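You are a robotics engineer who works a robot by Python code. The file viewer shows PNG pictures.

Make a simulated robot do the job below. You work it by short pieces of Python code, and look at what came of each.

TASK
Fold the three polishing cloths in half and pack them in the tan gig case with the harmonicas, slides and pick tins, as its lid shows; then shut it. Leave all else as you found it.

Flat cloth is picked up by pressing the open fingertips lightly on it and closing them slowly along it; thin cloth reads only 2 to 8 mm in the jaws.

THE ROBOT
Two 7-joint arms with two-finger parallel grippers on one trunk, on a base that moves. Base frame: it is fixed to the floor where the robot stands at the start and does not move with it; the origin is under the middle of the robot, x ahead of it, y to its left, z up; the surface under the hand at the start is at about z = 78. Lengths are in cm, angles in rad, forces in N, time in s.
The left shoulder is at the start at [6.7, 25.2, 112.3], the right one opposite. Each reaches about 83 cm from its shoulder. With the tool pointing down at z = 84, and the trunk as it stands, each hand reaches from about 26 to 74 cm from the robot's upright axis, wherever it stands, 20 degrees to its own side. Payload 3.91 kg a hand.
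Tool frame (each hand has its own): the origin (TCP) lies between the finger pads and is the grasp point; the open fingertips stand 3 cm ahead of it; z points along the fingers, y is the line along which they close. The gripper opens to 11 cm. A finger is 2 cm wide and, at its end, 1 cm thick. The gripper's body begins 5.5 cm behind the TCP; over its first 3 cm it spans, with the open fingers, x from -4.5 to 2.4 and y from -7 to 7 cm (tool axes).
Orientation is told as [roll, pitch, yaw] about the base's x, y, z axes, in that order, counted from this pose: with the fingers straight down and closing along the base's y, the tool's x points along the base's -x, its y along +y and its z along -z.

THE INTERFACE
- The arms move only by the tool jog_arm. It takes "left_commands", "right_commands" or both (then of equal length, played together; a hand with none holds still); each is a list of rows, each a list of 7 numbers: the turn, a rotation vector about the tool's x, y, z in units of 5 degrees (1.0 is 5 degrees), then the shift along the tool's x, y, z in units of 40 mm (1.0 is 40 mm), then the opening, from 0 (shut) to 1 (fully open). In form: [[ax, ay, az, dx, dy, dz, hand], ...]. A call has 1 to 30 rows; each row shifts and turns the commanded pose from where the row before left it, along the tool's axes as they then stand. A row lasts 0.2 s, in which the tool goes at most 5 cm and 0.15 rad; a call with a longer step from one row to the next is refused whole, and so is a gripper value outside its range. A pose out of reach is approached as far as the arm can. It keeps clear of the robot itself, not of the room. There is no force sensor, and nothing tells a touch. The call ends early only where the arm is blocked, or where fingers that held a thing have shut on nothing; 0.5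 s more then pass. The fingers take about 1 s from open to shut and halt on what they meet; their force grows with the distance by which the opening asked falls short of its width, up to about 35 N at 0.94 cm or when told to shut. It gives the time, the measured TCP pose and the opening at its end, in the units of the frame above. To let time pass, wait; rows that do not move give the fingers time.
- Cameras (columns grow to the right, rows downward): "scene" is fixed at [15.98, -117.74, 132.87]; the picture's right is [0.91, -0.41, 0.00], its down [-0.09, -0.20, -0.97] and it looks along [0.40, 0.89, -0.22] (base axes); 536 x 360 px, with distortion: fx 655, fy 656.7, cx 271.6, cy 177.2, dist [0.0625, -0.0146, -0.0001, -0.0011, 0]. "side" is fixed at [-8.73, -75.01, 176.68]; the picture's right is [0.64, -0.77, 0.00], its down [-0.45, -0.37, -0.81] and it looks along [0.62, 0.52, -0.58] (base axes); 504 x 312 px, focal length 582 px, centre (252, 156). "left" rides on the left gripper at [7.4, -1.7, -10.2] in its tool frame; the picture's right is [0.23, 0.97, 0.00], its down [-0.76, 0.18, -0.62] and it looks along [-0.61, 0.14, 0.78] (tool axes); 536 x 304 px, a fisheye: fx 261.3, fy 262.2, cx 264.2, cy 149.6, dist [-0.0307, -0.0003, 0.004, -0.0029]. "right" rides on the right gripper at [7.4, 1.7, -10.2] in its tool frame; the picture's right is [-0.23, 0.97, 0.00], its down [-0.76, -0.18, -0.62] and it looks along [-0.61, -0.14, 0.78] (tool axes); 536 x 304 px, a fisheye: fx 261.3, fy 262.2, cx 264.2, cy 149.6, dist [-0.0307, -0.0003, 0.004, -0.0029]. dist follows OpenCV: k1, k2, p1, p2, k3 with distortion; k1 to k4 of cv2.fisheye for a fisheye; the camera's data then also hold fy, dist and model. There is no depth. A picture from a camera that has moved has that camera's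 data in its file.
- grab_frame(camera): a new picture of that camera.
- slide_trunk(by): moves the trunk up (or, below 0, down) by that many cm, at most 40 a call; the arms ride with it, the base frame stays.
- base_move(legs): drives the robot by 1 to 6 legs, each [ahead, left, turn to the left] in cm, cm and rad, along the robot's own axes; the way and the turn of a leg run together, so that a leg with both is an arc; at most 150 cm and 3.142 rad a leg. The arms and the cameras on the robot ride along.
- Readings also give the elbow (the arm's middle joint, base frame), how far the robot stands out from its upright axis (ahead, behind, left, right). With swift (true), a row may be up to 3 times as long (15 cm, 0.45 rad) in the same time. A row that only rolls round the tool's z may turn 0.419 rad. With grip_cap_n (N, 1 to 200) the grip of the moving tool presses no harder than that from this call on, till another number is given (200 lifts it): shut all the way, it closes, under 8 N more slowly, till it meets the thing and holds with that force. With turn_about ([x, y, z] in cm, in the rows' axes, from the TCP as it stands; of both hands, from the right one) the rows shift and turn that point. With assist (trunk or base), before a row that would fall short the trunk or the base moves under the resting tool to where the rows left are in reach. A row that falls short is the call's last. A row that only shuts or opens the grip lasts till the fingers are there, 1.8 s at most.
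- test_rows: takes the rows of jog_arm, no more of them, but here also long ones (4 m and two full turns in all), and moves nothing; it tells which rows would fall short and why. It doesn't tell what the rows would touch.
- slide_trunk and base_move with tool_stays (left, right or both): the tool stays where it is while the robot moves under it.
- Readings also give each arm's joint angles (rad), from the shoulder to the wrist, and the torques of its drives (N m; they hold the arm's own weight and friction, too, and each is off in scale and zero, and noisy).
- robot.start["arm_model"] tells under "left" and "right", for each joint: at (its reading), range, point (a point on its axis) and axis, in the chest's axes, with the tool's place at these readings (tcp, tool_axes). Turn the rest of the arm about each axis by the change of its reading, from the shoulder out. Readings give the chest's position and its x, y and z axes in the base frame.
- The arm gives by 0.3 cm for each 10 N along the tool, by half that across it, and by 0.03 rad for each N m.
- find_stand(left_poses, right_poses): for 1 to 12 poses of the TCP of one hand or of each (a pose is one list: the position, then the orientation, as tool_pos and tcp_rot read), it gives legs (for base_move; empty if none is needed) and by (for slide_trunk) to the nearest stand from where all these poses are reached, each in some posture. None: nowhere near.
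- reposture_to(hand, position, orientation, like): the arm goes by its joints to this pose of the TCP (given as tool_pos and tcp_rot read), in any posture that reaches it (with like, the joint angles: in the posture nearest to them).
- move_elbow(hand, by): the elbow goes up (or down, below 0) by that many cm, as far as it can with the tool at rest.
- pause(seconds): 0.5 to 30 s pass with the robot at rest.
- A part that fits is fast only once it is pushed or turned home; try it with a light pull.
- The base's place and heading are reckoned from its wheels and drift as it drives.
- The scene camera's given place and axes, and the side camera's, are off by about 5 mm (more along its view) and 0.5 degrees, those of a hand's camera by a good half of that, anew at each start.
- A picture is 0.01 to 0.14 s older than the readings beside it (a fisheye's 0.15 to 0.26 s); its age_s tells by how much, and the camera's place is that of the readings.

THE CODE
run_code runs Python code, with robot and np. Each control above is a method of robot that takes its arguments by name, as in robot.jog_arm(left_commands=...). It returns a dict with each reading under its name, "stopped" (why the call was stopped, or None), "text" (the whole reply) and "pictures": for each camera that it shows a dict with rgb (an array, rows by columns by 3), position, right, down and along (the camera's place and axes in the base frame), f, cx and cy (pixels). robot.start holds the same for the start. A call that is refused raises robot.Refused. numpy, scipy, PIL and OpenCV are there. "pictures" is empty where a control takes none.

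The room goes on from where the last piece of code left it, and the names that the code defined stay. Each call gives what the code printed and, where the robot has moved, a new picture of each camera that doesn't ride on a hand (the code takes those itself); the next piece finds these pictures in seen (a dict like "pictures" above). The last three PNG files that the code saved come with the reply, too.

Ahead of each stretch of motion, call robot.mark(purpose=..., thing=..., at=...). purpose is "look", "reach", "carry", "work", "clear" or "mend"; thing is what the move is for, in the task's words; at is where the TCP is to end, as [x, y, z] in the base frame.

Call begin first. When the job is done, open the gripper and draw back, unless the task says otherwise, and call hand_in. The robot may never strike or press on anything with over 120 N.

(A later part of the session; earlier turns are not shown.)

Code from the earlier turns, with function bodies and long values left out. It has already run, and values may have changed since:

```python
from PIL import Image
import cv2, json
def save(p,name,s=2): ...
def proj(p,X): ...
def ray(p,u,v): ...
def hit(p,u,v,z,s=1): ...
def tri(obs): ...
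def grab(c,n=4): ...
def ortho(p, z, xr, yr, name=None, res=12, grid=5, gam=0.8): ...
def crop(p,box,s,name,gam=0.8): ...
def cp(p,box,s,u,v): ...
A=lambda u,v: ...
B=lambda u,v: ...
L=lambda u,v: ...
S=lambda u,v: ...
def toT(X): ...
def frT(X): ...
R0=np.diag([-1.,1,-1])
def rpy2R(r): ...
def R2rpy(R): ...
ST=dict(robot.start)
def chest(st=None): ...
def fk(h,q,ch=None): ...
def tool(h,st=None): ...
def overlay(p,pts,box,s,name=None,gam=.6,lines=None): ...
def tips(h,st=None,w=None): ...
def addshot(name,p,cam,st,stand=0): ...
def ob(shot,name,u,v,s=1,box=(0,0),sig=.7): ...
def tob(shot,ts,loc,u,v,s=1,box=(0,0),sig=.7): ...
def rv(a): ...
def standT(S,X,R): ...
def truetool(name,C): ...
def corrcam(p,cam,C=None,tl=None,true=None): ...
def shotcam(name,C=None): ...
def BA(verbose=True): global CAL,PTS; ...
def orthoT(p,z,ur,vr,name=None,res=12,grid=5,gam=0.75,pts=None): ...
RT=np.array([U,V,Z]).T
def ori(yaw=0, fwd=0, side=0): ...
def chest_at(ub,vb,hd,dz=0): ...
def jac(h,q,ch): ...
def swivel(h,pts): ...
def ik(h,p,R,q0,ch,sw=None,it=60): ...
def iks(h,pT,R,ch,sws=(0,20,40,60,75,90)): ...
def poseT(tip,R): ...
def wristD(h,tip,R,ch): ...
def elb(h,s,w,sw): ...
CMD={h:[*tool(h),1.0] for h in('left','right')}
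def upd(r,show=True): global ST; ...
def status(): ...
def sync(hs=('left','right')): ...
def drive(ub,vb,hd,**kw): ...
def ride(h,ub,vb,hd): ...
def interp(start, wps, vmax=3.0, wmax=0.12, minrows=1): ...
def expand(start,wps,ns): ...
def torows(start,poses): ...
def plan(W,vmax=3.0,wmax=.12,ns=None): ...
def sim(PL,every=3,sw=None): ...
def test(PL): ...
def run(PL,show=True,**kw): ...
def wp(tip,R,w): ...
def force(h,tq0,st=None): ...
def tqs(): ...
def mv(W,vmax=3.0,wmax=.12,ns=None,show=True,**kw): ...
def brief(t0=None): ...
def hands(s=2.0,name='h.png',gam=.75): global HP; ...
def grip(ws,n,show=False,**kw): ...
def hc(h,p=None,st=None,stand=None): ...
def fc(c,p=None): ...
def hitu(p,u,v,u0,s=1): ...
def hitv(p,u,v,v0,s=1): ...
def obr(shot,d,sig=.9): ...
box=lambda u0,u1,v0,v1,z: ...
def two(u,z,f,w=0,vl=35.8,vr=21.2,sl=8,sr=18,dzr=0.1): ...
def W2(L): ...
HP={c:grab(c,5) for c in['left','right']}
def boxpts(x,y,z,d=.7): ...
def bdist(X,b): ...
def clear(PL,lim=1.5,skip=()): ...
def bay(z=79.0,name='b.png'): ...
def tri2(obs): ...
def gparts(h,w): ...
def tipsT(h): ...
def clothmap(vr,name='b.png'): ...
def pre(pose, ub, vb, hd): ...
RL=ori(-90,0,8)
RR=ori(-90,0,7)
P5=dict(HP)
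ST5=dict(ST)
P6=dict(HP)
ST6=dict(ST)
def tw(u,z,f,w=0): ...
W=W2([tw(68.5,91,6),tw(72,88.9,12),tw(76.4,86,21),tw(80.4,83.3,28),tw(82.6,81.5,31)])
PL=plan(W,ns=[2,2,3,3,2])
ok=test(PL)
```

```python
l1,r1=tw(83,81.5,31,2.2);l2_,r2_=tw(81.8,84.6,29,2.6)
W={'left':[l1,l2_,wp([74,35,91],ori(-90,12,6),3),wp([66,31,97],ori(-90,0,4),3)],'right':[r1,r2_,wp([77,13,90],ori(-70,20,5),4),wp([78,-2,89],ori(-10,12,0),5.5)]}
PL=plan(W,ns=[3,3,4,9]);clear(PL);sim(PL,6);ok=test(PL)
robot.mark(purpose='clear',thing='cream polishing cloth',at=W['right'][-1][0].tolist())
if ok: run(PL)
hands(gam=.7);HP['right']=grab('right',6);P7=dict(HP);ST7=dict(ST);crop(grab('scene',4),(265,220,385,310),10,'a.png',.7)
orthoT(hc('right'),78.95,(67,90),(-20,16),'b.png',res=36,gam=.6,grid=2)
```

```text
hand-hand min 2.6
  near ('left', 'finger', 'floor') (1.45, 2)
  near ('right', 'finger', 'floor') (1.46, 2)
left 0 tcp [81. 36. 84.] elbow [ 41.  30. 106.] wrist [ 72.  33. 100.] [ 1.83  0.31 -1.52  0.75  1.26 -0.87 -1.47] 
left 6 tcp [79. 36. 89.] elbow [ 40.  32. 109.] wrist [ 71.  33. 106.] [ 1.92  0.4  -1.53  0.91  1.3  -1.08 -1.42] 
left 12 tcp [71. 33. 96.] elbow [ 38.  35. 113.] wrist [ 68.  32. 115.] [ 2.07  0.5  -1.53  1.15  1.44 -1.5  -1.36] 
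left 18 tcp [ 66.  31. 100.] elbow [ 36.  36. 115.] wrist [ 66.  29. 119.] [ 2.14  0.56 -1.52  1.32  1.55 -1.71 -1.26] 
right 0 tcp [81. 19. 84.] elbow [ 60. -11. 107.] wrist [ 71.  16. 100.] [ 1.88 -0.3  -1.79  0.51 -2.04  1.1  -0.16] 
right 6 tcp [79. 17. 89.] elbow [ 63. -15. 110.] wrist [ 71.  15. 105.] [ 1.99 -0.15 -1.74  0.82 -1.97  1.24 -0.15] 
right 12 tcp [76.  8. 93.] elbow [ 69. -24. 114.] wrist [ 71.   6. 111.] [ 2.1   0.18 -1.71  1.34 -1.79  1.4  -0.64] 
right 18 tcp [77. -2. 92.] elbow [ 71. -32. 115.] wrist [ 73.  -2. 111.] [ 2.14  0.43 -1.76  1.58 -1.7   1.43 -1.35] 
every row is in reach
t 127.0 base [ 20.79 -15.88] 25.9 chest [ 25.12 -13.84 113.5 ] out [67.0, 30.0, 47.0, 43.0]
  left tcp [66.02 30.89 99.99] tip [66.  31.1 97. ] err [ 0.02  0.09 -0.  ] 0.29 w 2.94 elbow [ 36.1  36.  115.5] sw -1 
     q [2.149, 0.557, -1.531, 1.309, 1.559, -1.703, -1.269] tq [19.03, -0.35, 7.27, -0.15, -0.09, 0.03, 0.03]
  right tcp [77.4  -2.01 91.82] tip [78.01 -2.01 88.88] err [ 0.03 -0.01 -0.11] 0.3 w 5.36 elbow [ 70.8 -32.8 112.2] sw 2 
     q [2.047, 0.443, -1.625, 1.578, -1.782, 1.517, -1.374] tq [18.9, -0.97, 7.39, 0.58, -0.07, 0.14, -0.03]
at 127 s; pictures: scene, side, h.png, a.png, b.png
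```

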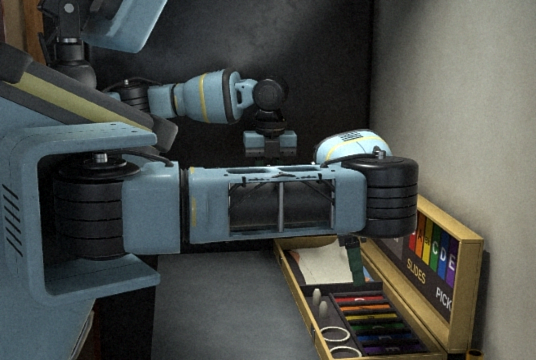

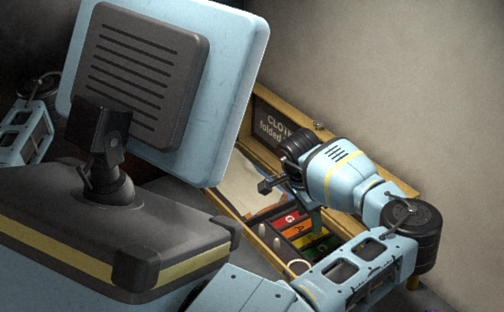

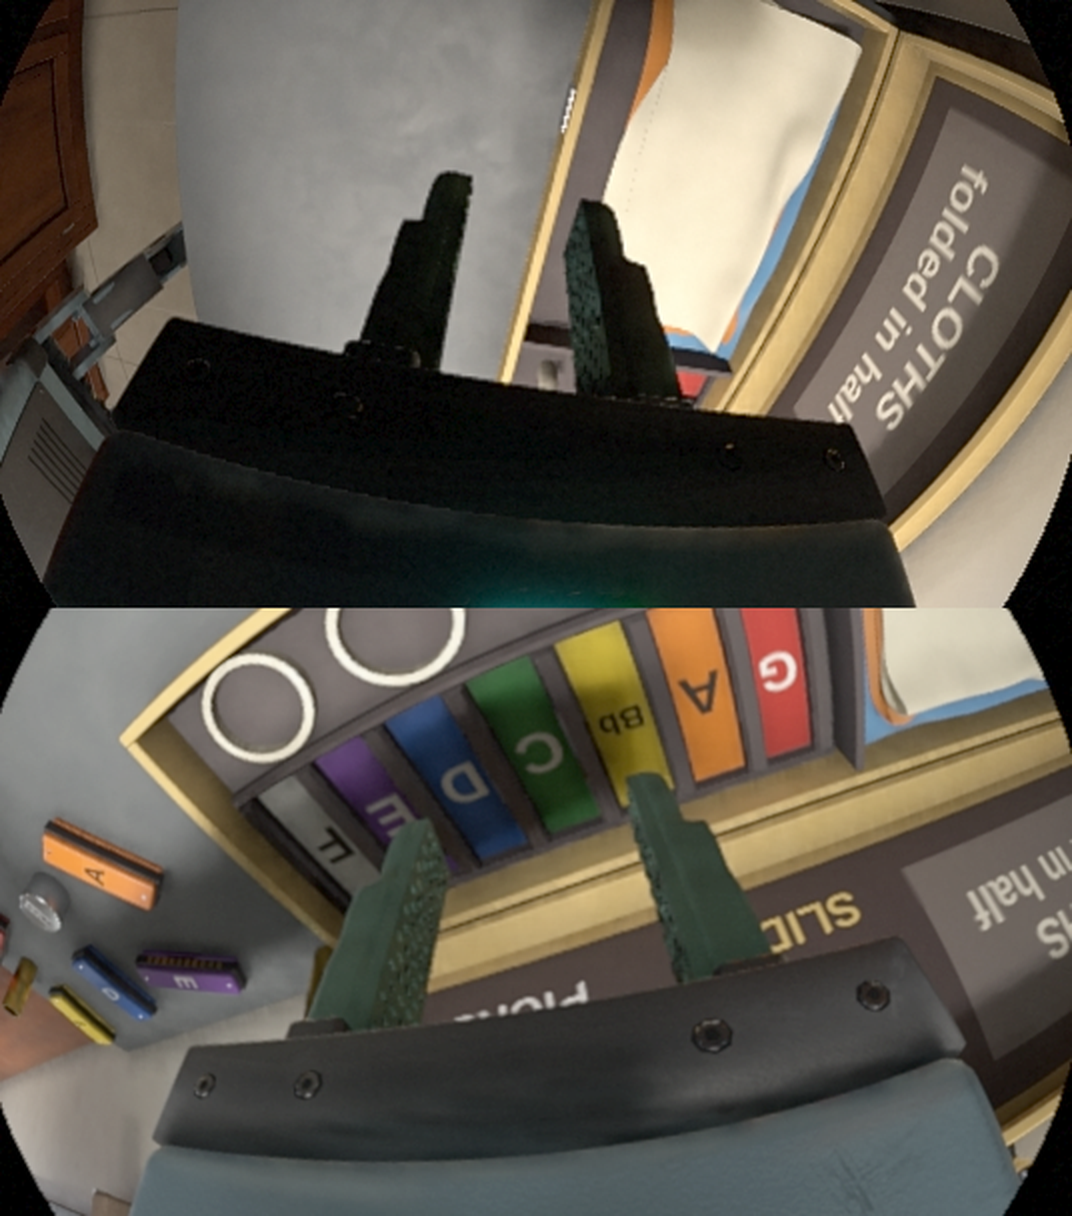

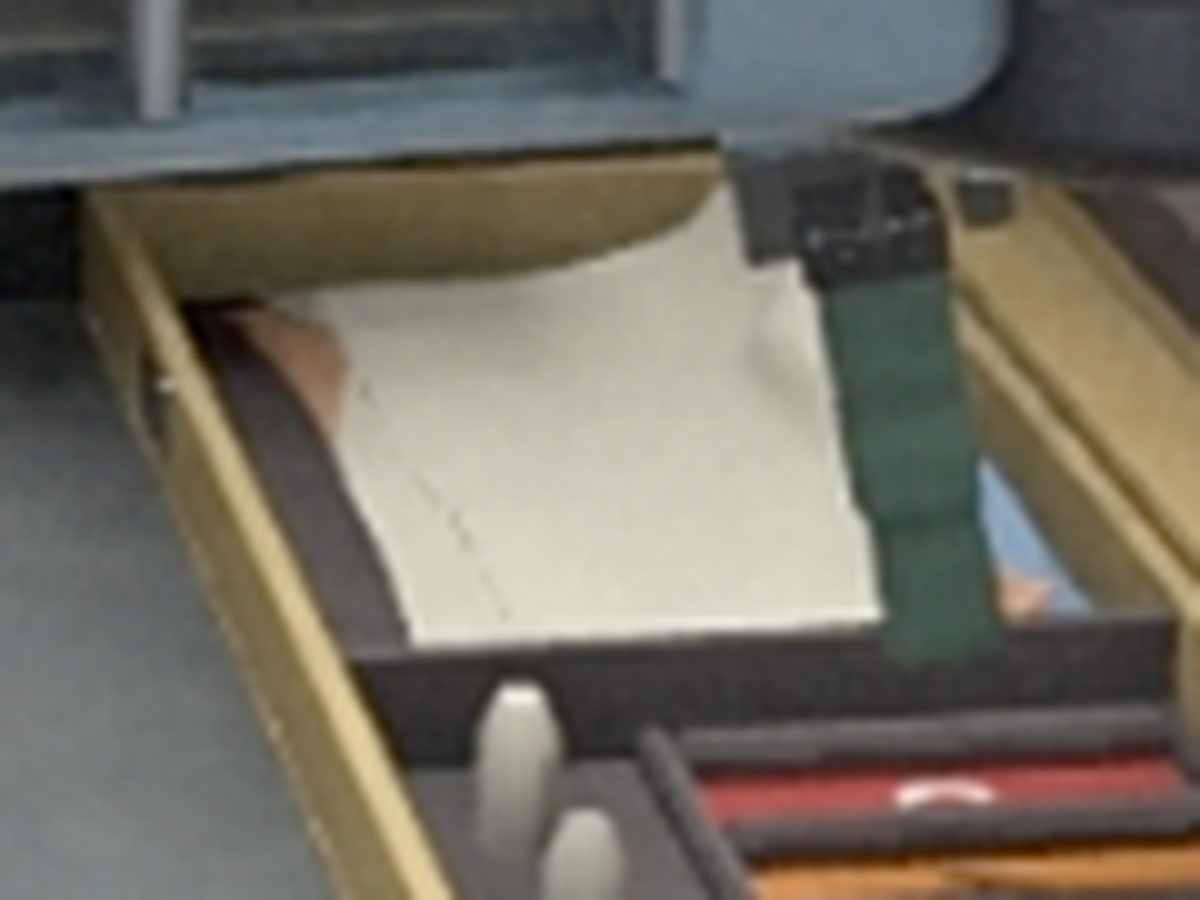

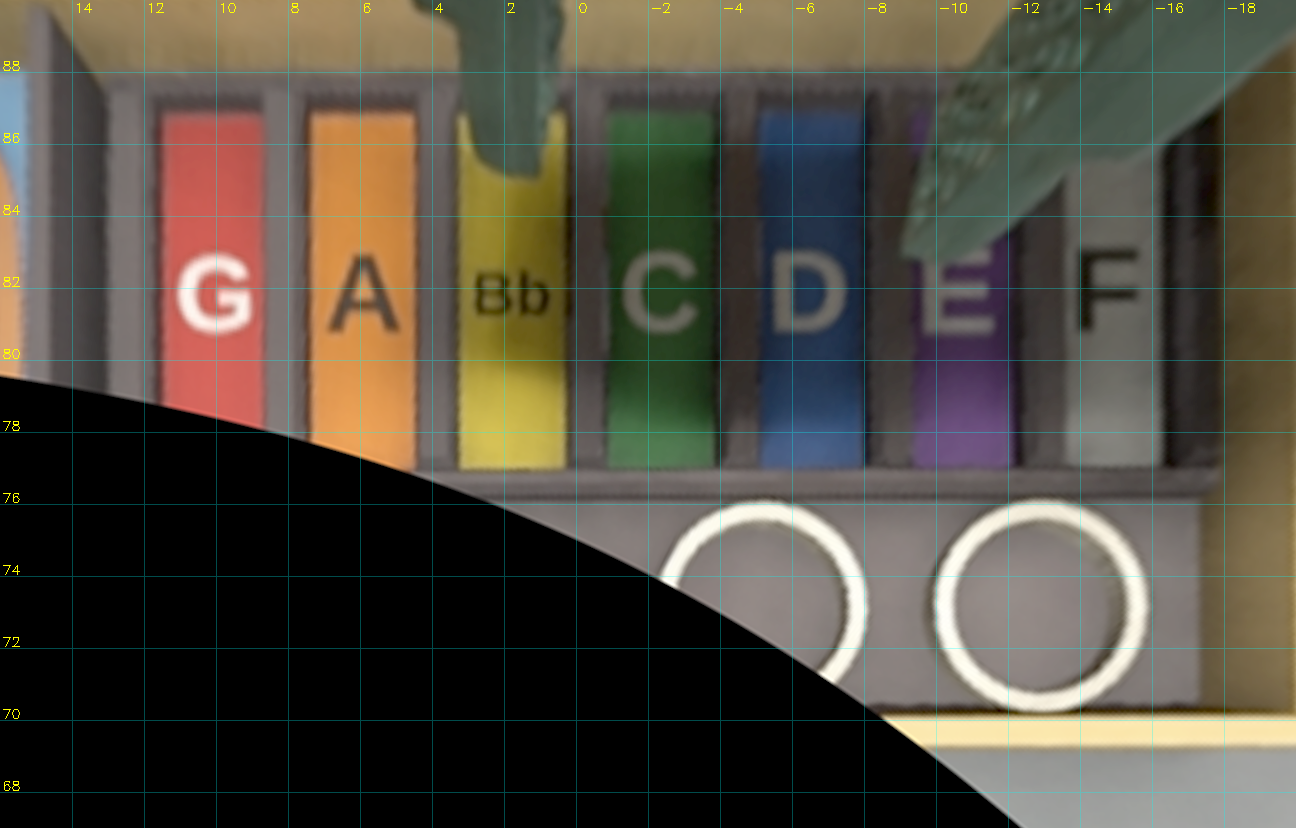

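```python
a=orthoT(hc('right',P6['right'],ST6,5),80.2,(42,95),(-62,-18),res=15,gam=.7);b=orthoT(hc('left',P6['left'],ST6,5),80.2,(42,95),(-62,-18),res=15,gam=.7)
Image.fromarray(np.hstack([a,b])).save('a.png')
a=orthoT(hc('right',P7['right'],ST7,6),80.2,(42,95),(-62,-18),res=15,gam=.7);b=orthoT(shotcam('right1'),80.2,(42,95),(-62,-18),res=15,gam=.7)
Image.fromarray(np.hstack([a,b])).save('b.png')
a=orthoT(hc('right',P5['right'],ST5,5),80.2,(42,95),(-62,-18),res=15,gam=.7);b=orthoT(shotcam('right0'),80.2,(42,95),(-62,-18),res=15,gam=.7)
Image.fromarray(np.hstack([a,b])).save('c.png')
```

```text
at 127 s; pictures: a.png, b.png, c.png
```

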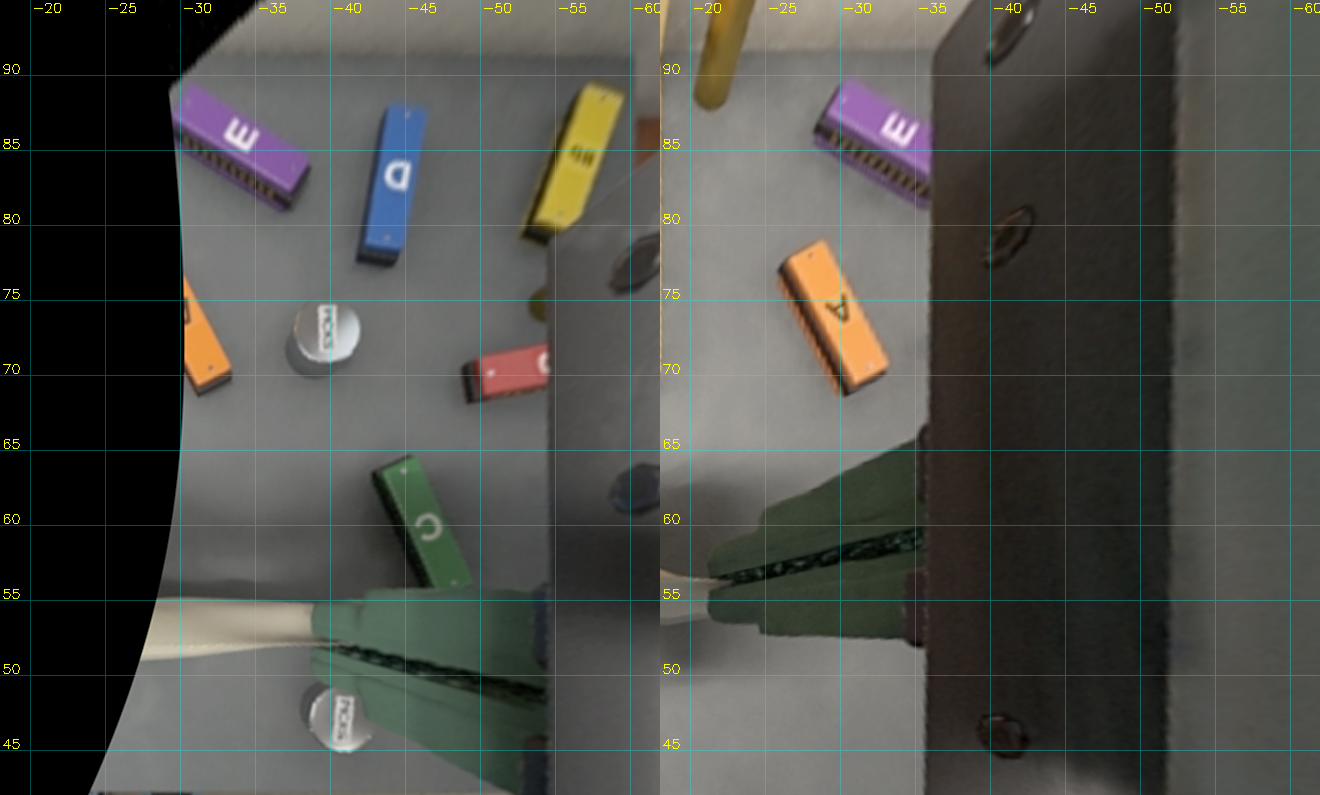

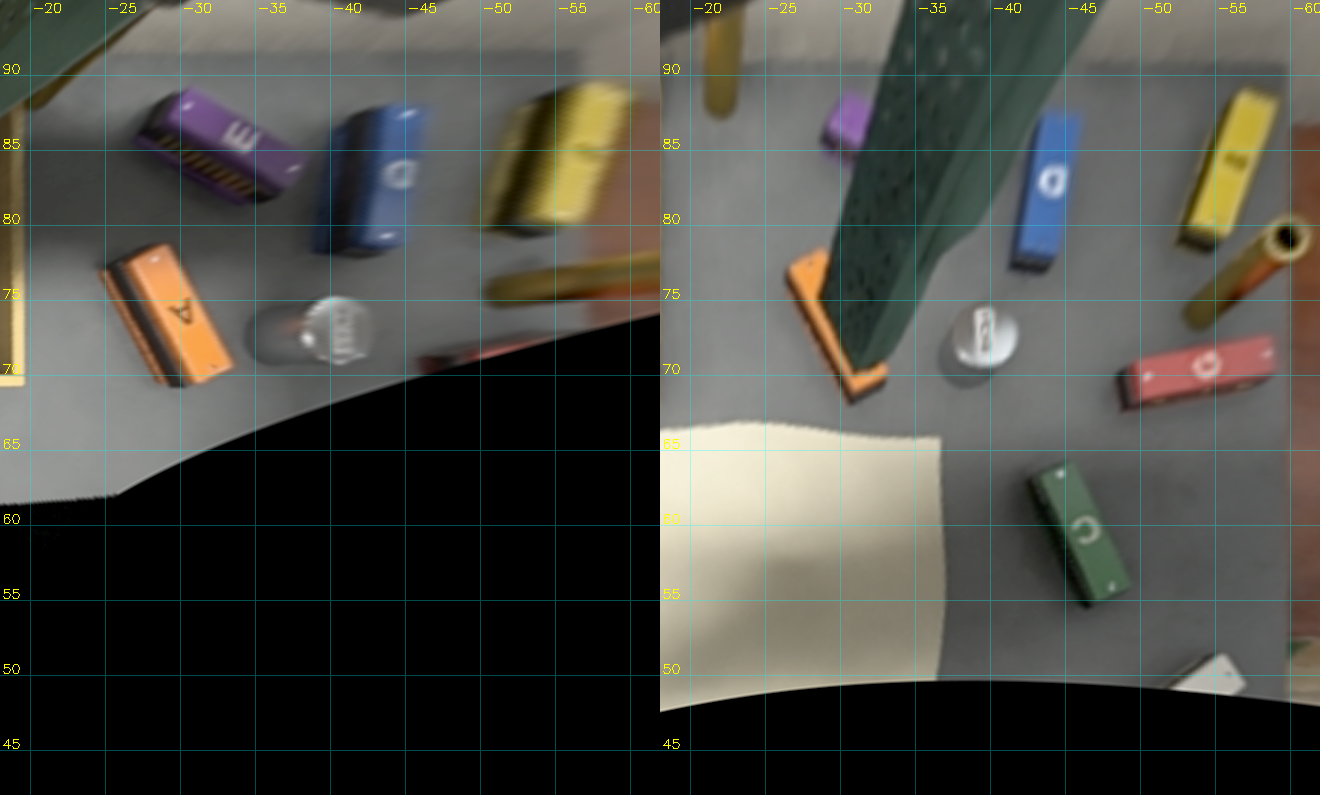

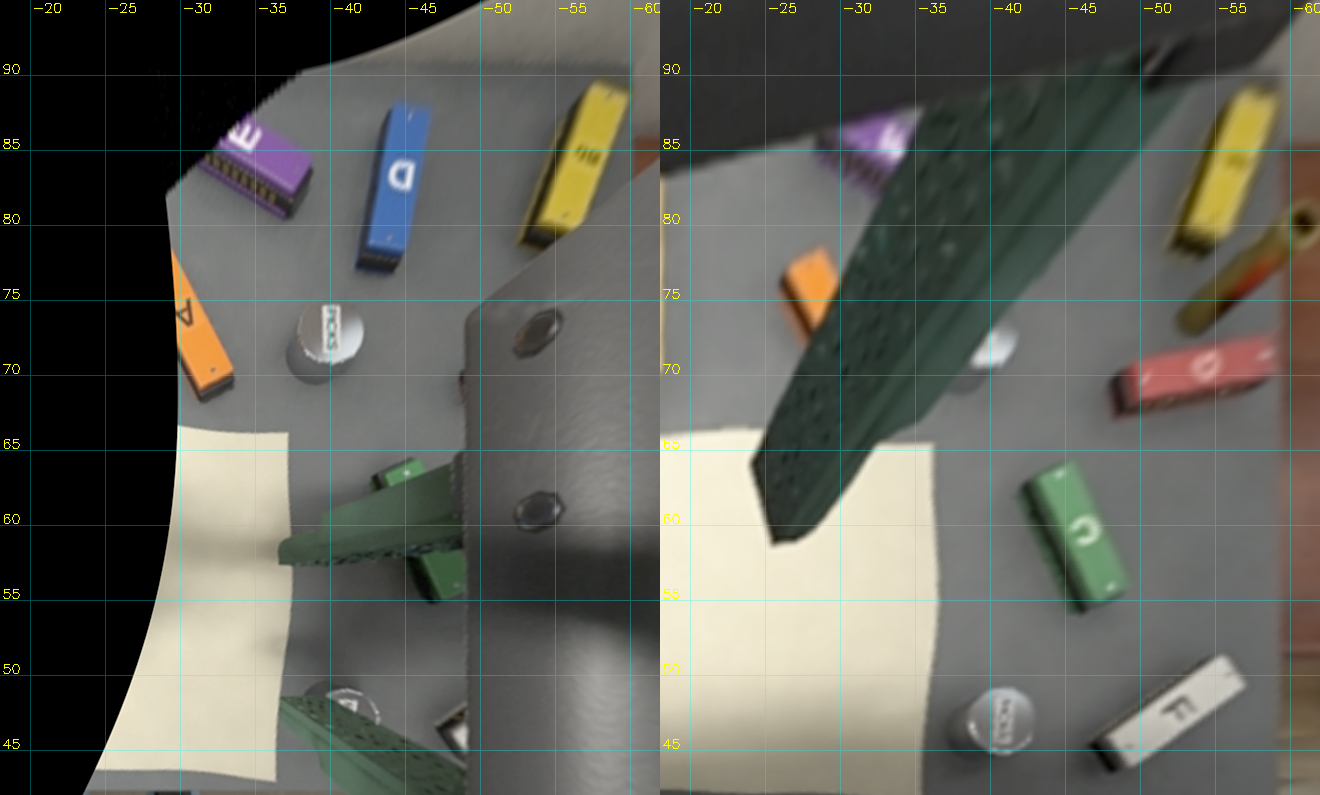

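```python
def hori(a,t): return RT@rv([0,0,np.radians(a)])@rv([0,-np.radians(t),0])@R0
def dirv(a): return np.array([np.cos(np.radians(a)),np.sin(np.radians(a)),0])
def rect(c,a,z,L=10,Wd=2.75):
    d=dirv(a);n=dirv(a+90);c=np.array([c[0],c[1],z]);return [c+d*L/2*i+n*Wd/2*j for i,j in((1,1),(1,-1),(-1,-1),(-1,1),(1,1))]
def circ(c,r,z): return [np.array([c[0],c[1],z])+r*dirv(a) for a in range(0,361,15)]
def orthoL(p,z,ur,vr,lines=(),res=40,grid=1,gam=.6,pts=None,name=None):
    im=orthoT(p,z,ur,vr,res=res,grid=0,gam=gam,pts=pts)
    for x in np.arange(np.ceil(ur[0]),ur[1],grid):
        r=int(round((ur[1]-x)*res));cv2.line(im,(0,r),(8,r),(255,255,0),1);cv2.putText(im,'%g'%x,(10,r+4),0,.4,(255,255,0),1)
    for y in np.arange(np.ceil(vr[0]),vr[1],grid):
        c=int(round((vr[1]-y)*res));cv2.line(im,(c,0),(c,8),(255,255,0),1);cv2.putText(im,'%g'%y,(c-10,20),0,.4,(255,255,0),1)
    C=p['position']@RT
    for ln in lines:
        ln=np.array(ln,float);ln=C+(ln-C)*((z-C[2])/(ln[:,2]-C[2]))[:,None]
        cv2.polylines(im,[np.round(np.stack([(vr[1]-ln[:,1])*res,(ur[1]-ln[:,0])*res],-1)*16).astype(np.int32)],False,(0,255,255),1,cv2.LINE_AA,4)
    if name: Image.fromarray(im).save(name)
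    return im
def look(n=4):
    HP['right']=grab('right',n);return hc('right')
def tipT(h='right'): p,R=tool(h);return toT(p+3*R[:,2])
def mr(wps,vmax=3.2,wmax=.13,ns=None,lim=1.0,chk=True,skip=(),**kw):
    PL=plan({'right':wps},vmax,wmax,ns)
    if chk: clear(PL,lim,skip)
    if not test(PL): sim(PL);return False
    ok=run(PL,False,**kw);p,R=tool('right');print(' right tip',tipT(),'err',toT(p-CMD['right'][0]),'w',ST['right_gripper_width'],'elbow',toT(ST['right_elbow']).round(0),'q',np.round(ST['right_joint angles'],2));return ok
HAR=dict(A=(74.1,-29.9,27),E=(86.0,-33.9,57),D=(83.1,-44.4,-9),B=(84.7,-56.5,-20),G=(70.6,-54.3,-80),C=(59.8,-46.4,25),F=(47.6,-52.7,-55))
def gp(k,z,off=1.2): u,v,a=HAR[k];return np.array([u,v,z])-off*dirv(a)
k='A';R=hori(HAR[k][2],8)
robot.mark(purpose='reach',thing='A harmonica',at=poseT(gp(k,79.25),R).tolist())
mr([wp([75,-22,88],hori(18,9),5.6),wp(gp(k,83),R,5.6)])
p=look();orthoL(p,80.25,(66,82),(-38,-22),[rect(HAR[k],HAR[k][2],80.25)],res=55,name='a.png');save(p,'b.png',2)
```

```text
every row is in reach
 right tip [ 72.96 -30.42  82.85] err [-0.08  0.01 -0.15] w 5.66 elbow [ 60. -60. 111.] q [ 1.91  1.36 -1.69  2.22 -1.87  1.29 -2.26]
at 130 s; pictures: scene, side, a.png, b.png
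```

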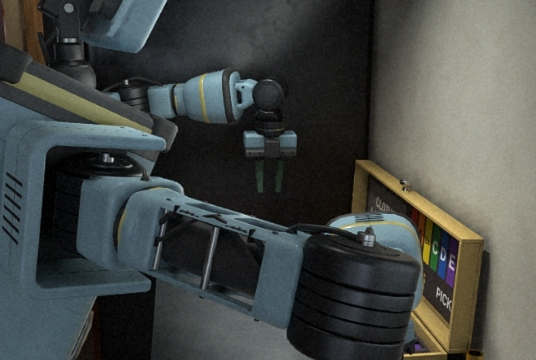

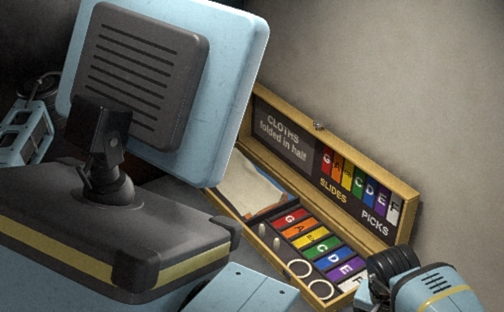

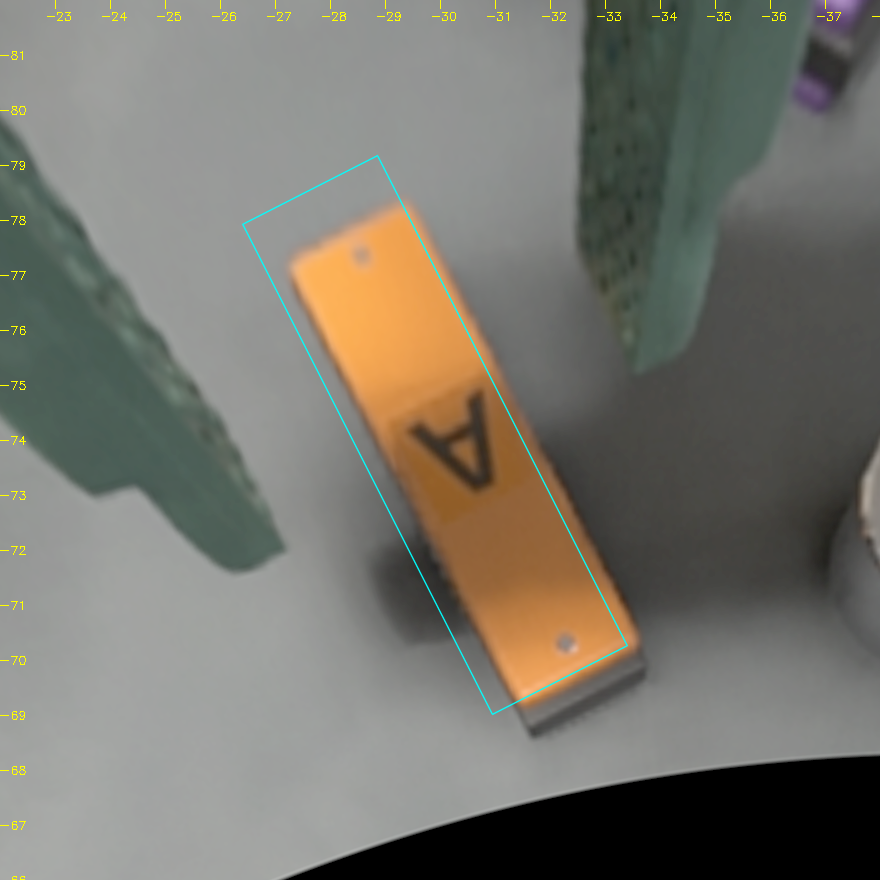

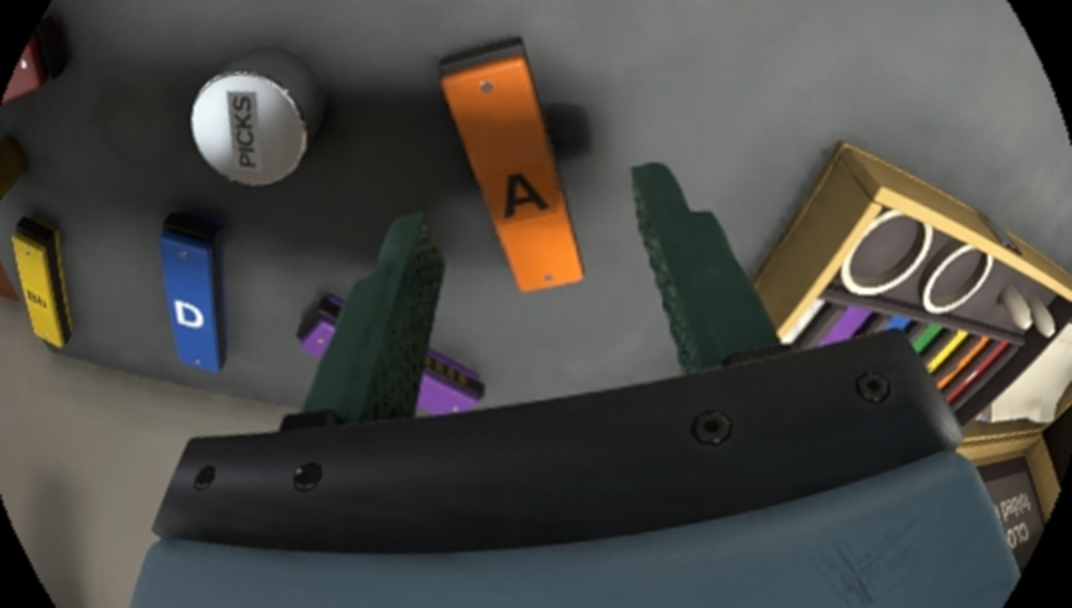

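```python
HAR['A']=(73.85,-30.42,27.7);R=hori(27.7,8)
mr([wp(gp('A',79.3),R,4.4)],ns=[4])
grip({'right':0},1);print(ST['right_gripper_width'],tipT())
p=look();pA=p
GT={'A':tool('right')}
orthoL(p,80.15,(66,82),(-38,-22),[rect(HAR['A'],HAR['A'][2],80.15,9.6,2.6)],res=55,name='a.png');crop(HP['right'],(170,0,370,200),5,'b.png',.6)
```

```text
every row is in reach
 right tip [ 72.8  -31.01  79.25] err [ 0.01 -0.04 -0.05] w 4.36 elbow [ 60. -60. 110.] q [ 1.83  1.35 -1.72  2.19 -1.94  1.21 -2.27]
2.6 [ 72.73 -31.01  79.23]
at 131 s; pictures: scene, side, a.png, b.png
```

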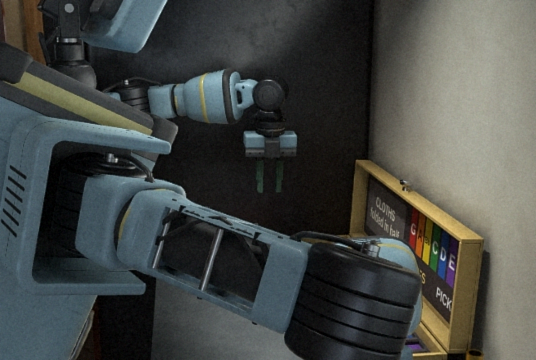

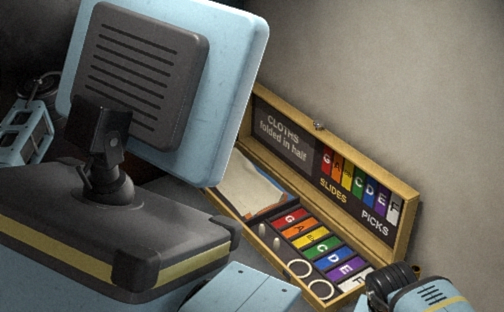

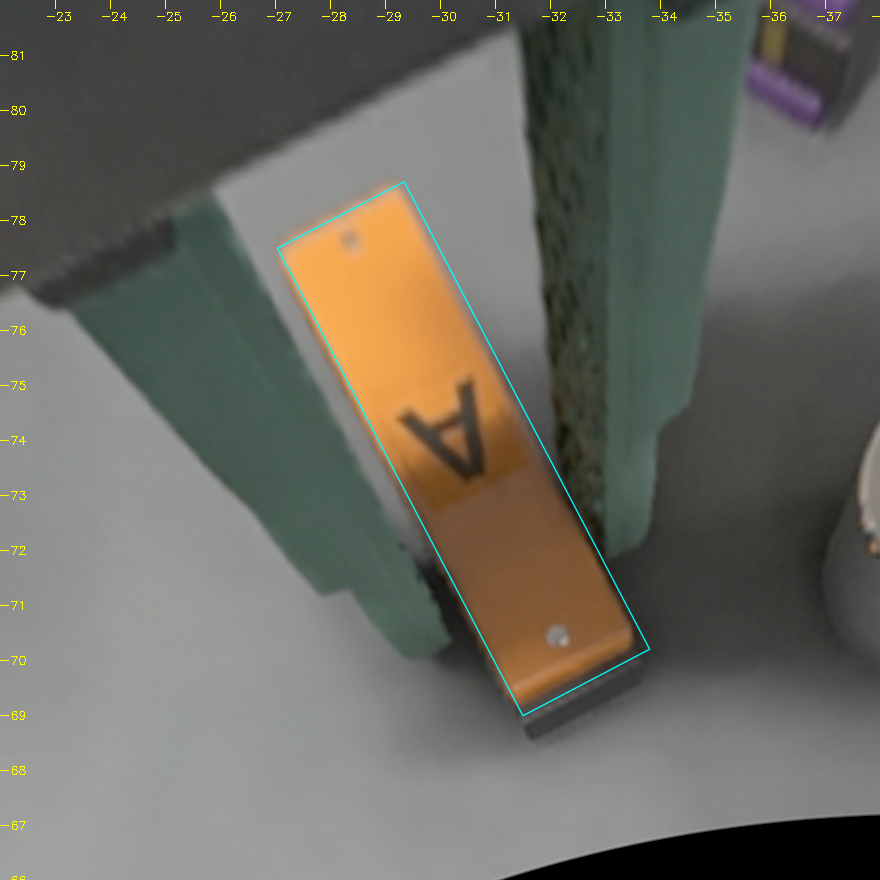

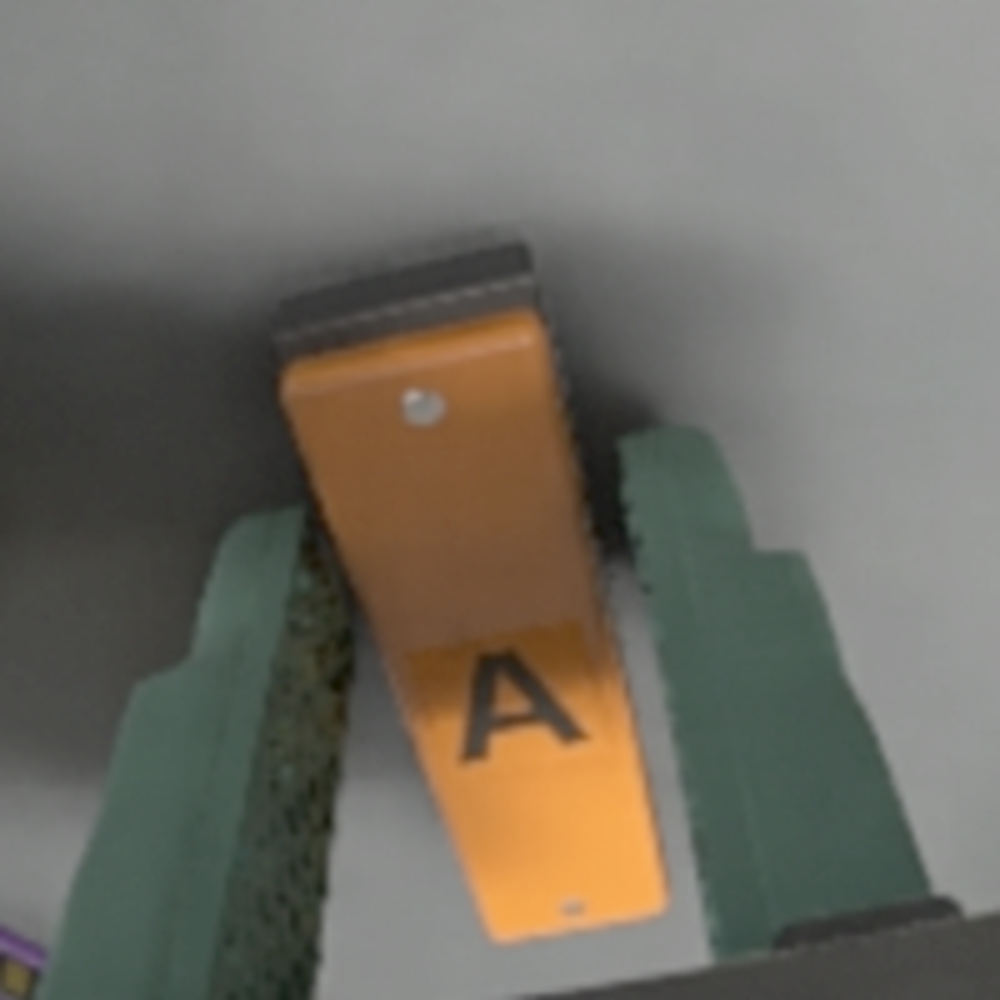

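```python
def settle(): upd(robot.pause(seconds=0.5),False)
settle();print(ST['right_gripper_width'],tipT())
p=look();GT={'A':tool('right')}
orthoL(p,80.15,(66,82),(-38,-22),[rect(HAR['A'],HAR['A'][2],80.15,9.6,2.6)],res=55,name='a.png');crop(HP['right'],(170,0,370,200),5,'b.png',.6);print(toT(p['position']))
```

```text
2.6 [ 72.73 -31.01  79.23]
[ 64.1  -33.6   90.82]
at 132 s; pictures: scene, side, a.png, b.png
```

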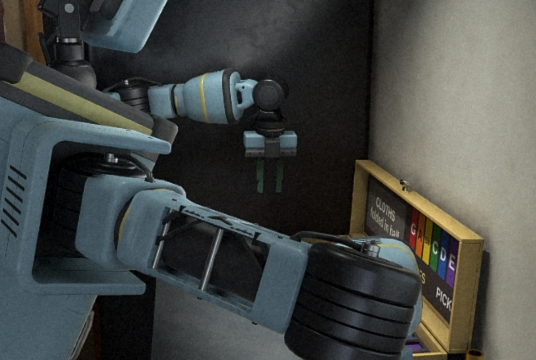

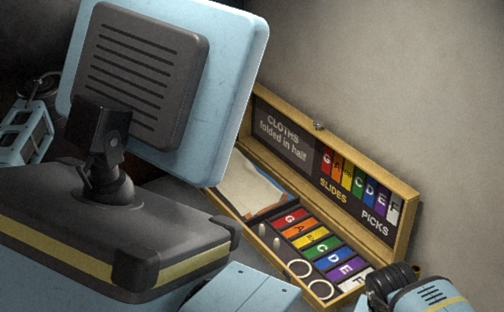

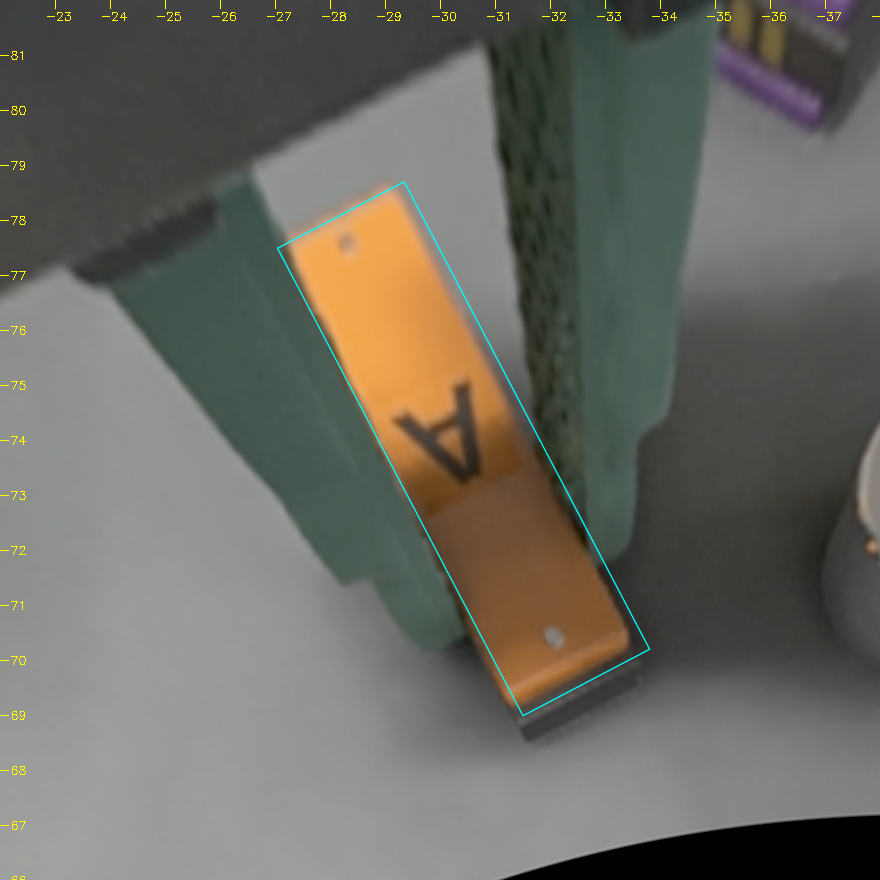

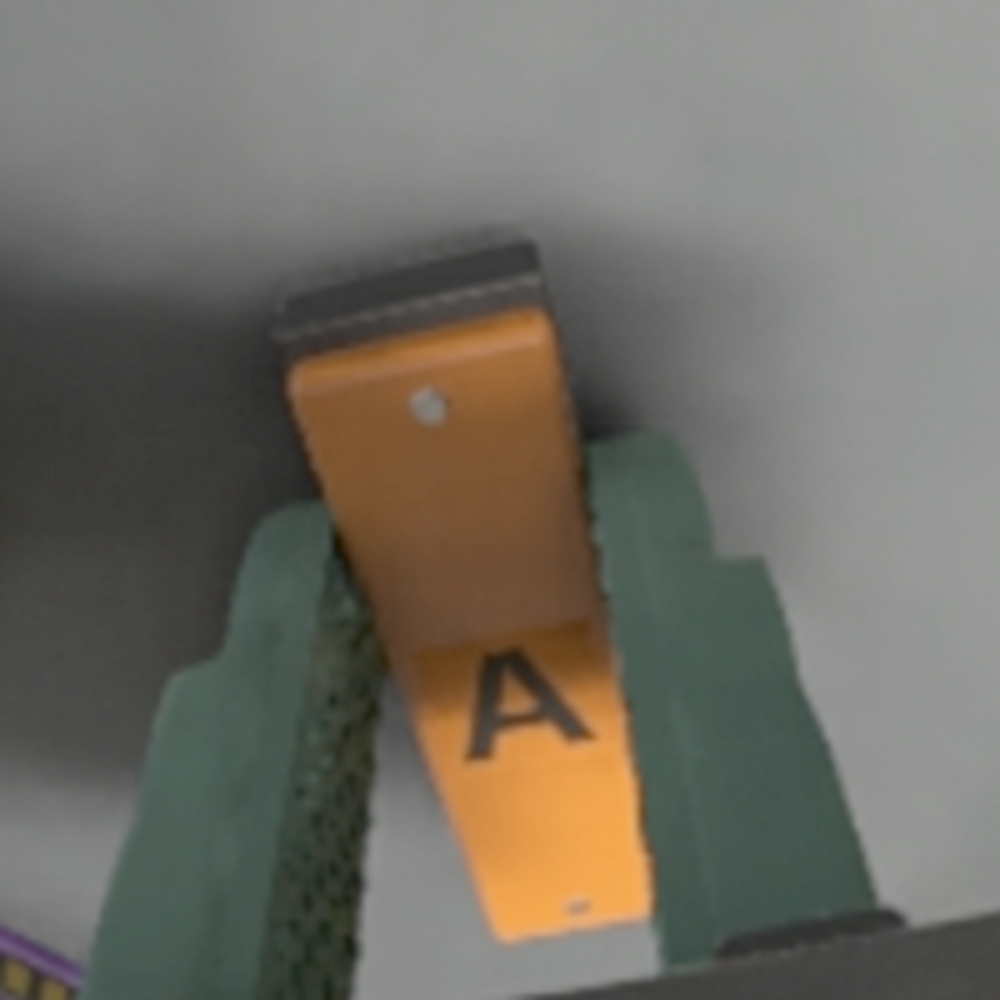

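```python
SV={k:10.05-4.165*i for i,k in enumerate('GABCDEF')};SU=81.87
def slotlines(ks='GABCDEF'):
    return [rect((SU-.02,SV[k]),0,78.93,10,2.9) for k in ks]+[[[76.7,12,79.65],[76.7,-17,79.65]],[[76.15,12,78.9],[76.15,-17,78.9]]]
def inhand(ztop,ur,vr): pass
R8=hori(0,8)
robot.mark(purpose='carry',thing='A harmonica',at=poseT([80.2,SV['A'],80.05],R8).tolist())
mr([wp(gp('A',83),hori(27.7,8),0),wp([76,-24,85.3],hori(16,8),0),wp([79.5,-8,85.3],R8,0),wp([80.2,3,84.5],R8,0),wp([80.2,SV['A'],82.2],R8,0)],ns=[2,3,5,4,3])
settle();p=look()
def held(off,L=10):
    t=tipT();zb=t[2]-1.08;return [rect((t[0]+off,t[1]),0,zb+.6,L,2.65),rect((t[0]+off,t[1]),0,zb+1.9,9.4,2.4)]
orthoL(p,78.93,(72,90),(SV['A']-9,SV['A']+9),slotlines()+held(1.66),res=60,name='a.png');print(tipT())
```

```text
every row is in reach
 right tip [80.16  5.9  82.15] err [-0.05  0.03 -0.05] w 2.6 elbow [ 68. -23. 108.] q [ 1.93  0.15 -1.63  1.08 -1.78  1.42 -1.74]
[80.18  5.9  82.13]
at 136 s; pictures: scene, side, a.png
```

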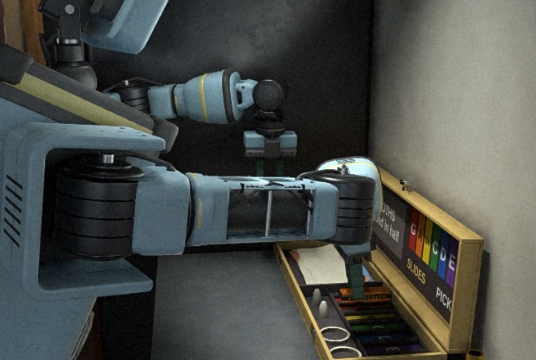

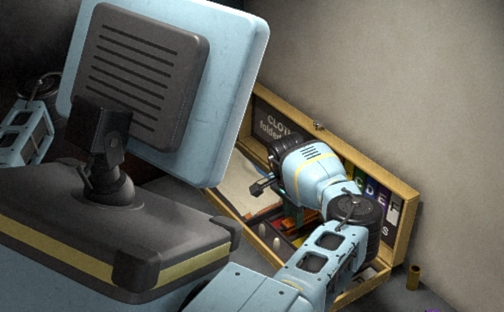

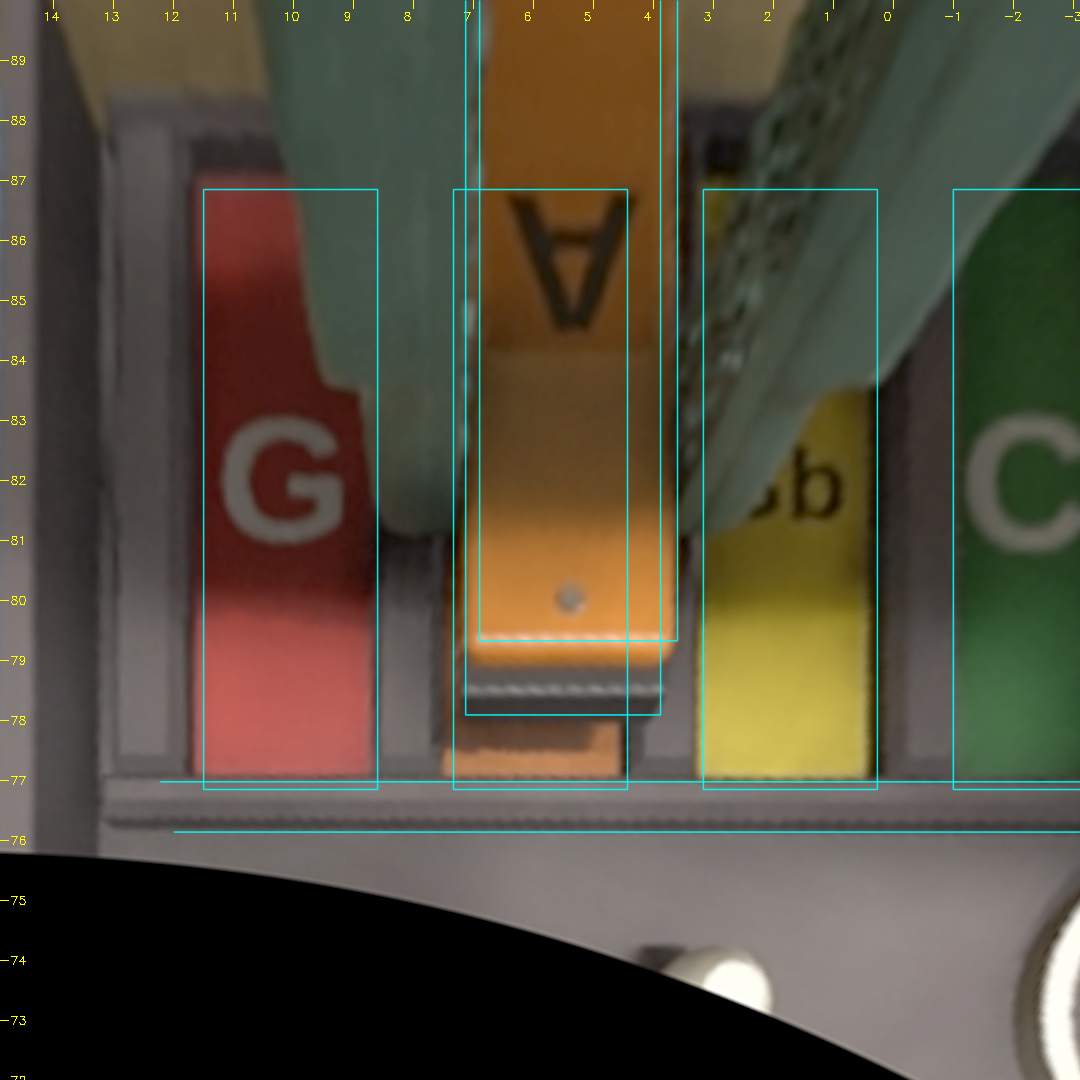

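```python
mr([wp([80.42,6.0,81.3],R8,0),wp([80.42,6.0,79.95],R8,0)],ns=[2,3],chk=False)
settle();p=look();print(tipT())
orthoL(p,78.93,(72,90),(SV['A']-9,SV['A']+9),slotlines()+held(1.58),res=60,name='a.png');crop(grab('scene',4),(305,270,425,360),10,'b.png',.5)
```

```text
every row is in reach
 right tip [80.44  6.03 80.04] err [0.01 0.03 0.09] w 2.6 elbow [ 68. -23. 107.] q [ 1.9   0.13 -1.64  1.03 -1.8   1.38 -1.76]
[80.44  6.03 80.04]
at 138 s; pictures: scene, side, a.png, b.png
```

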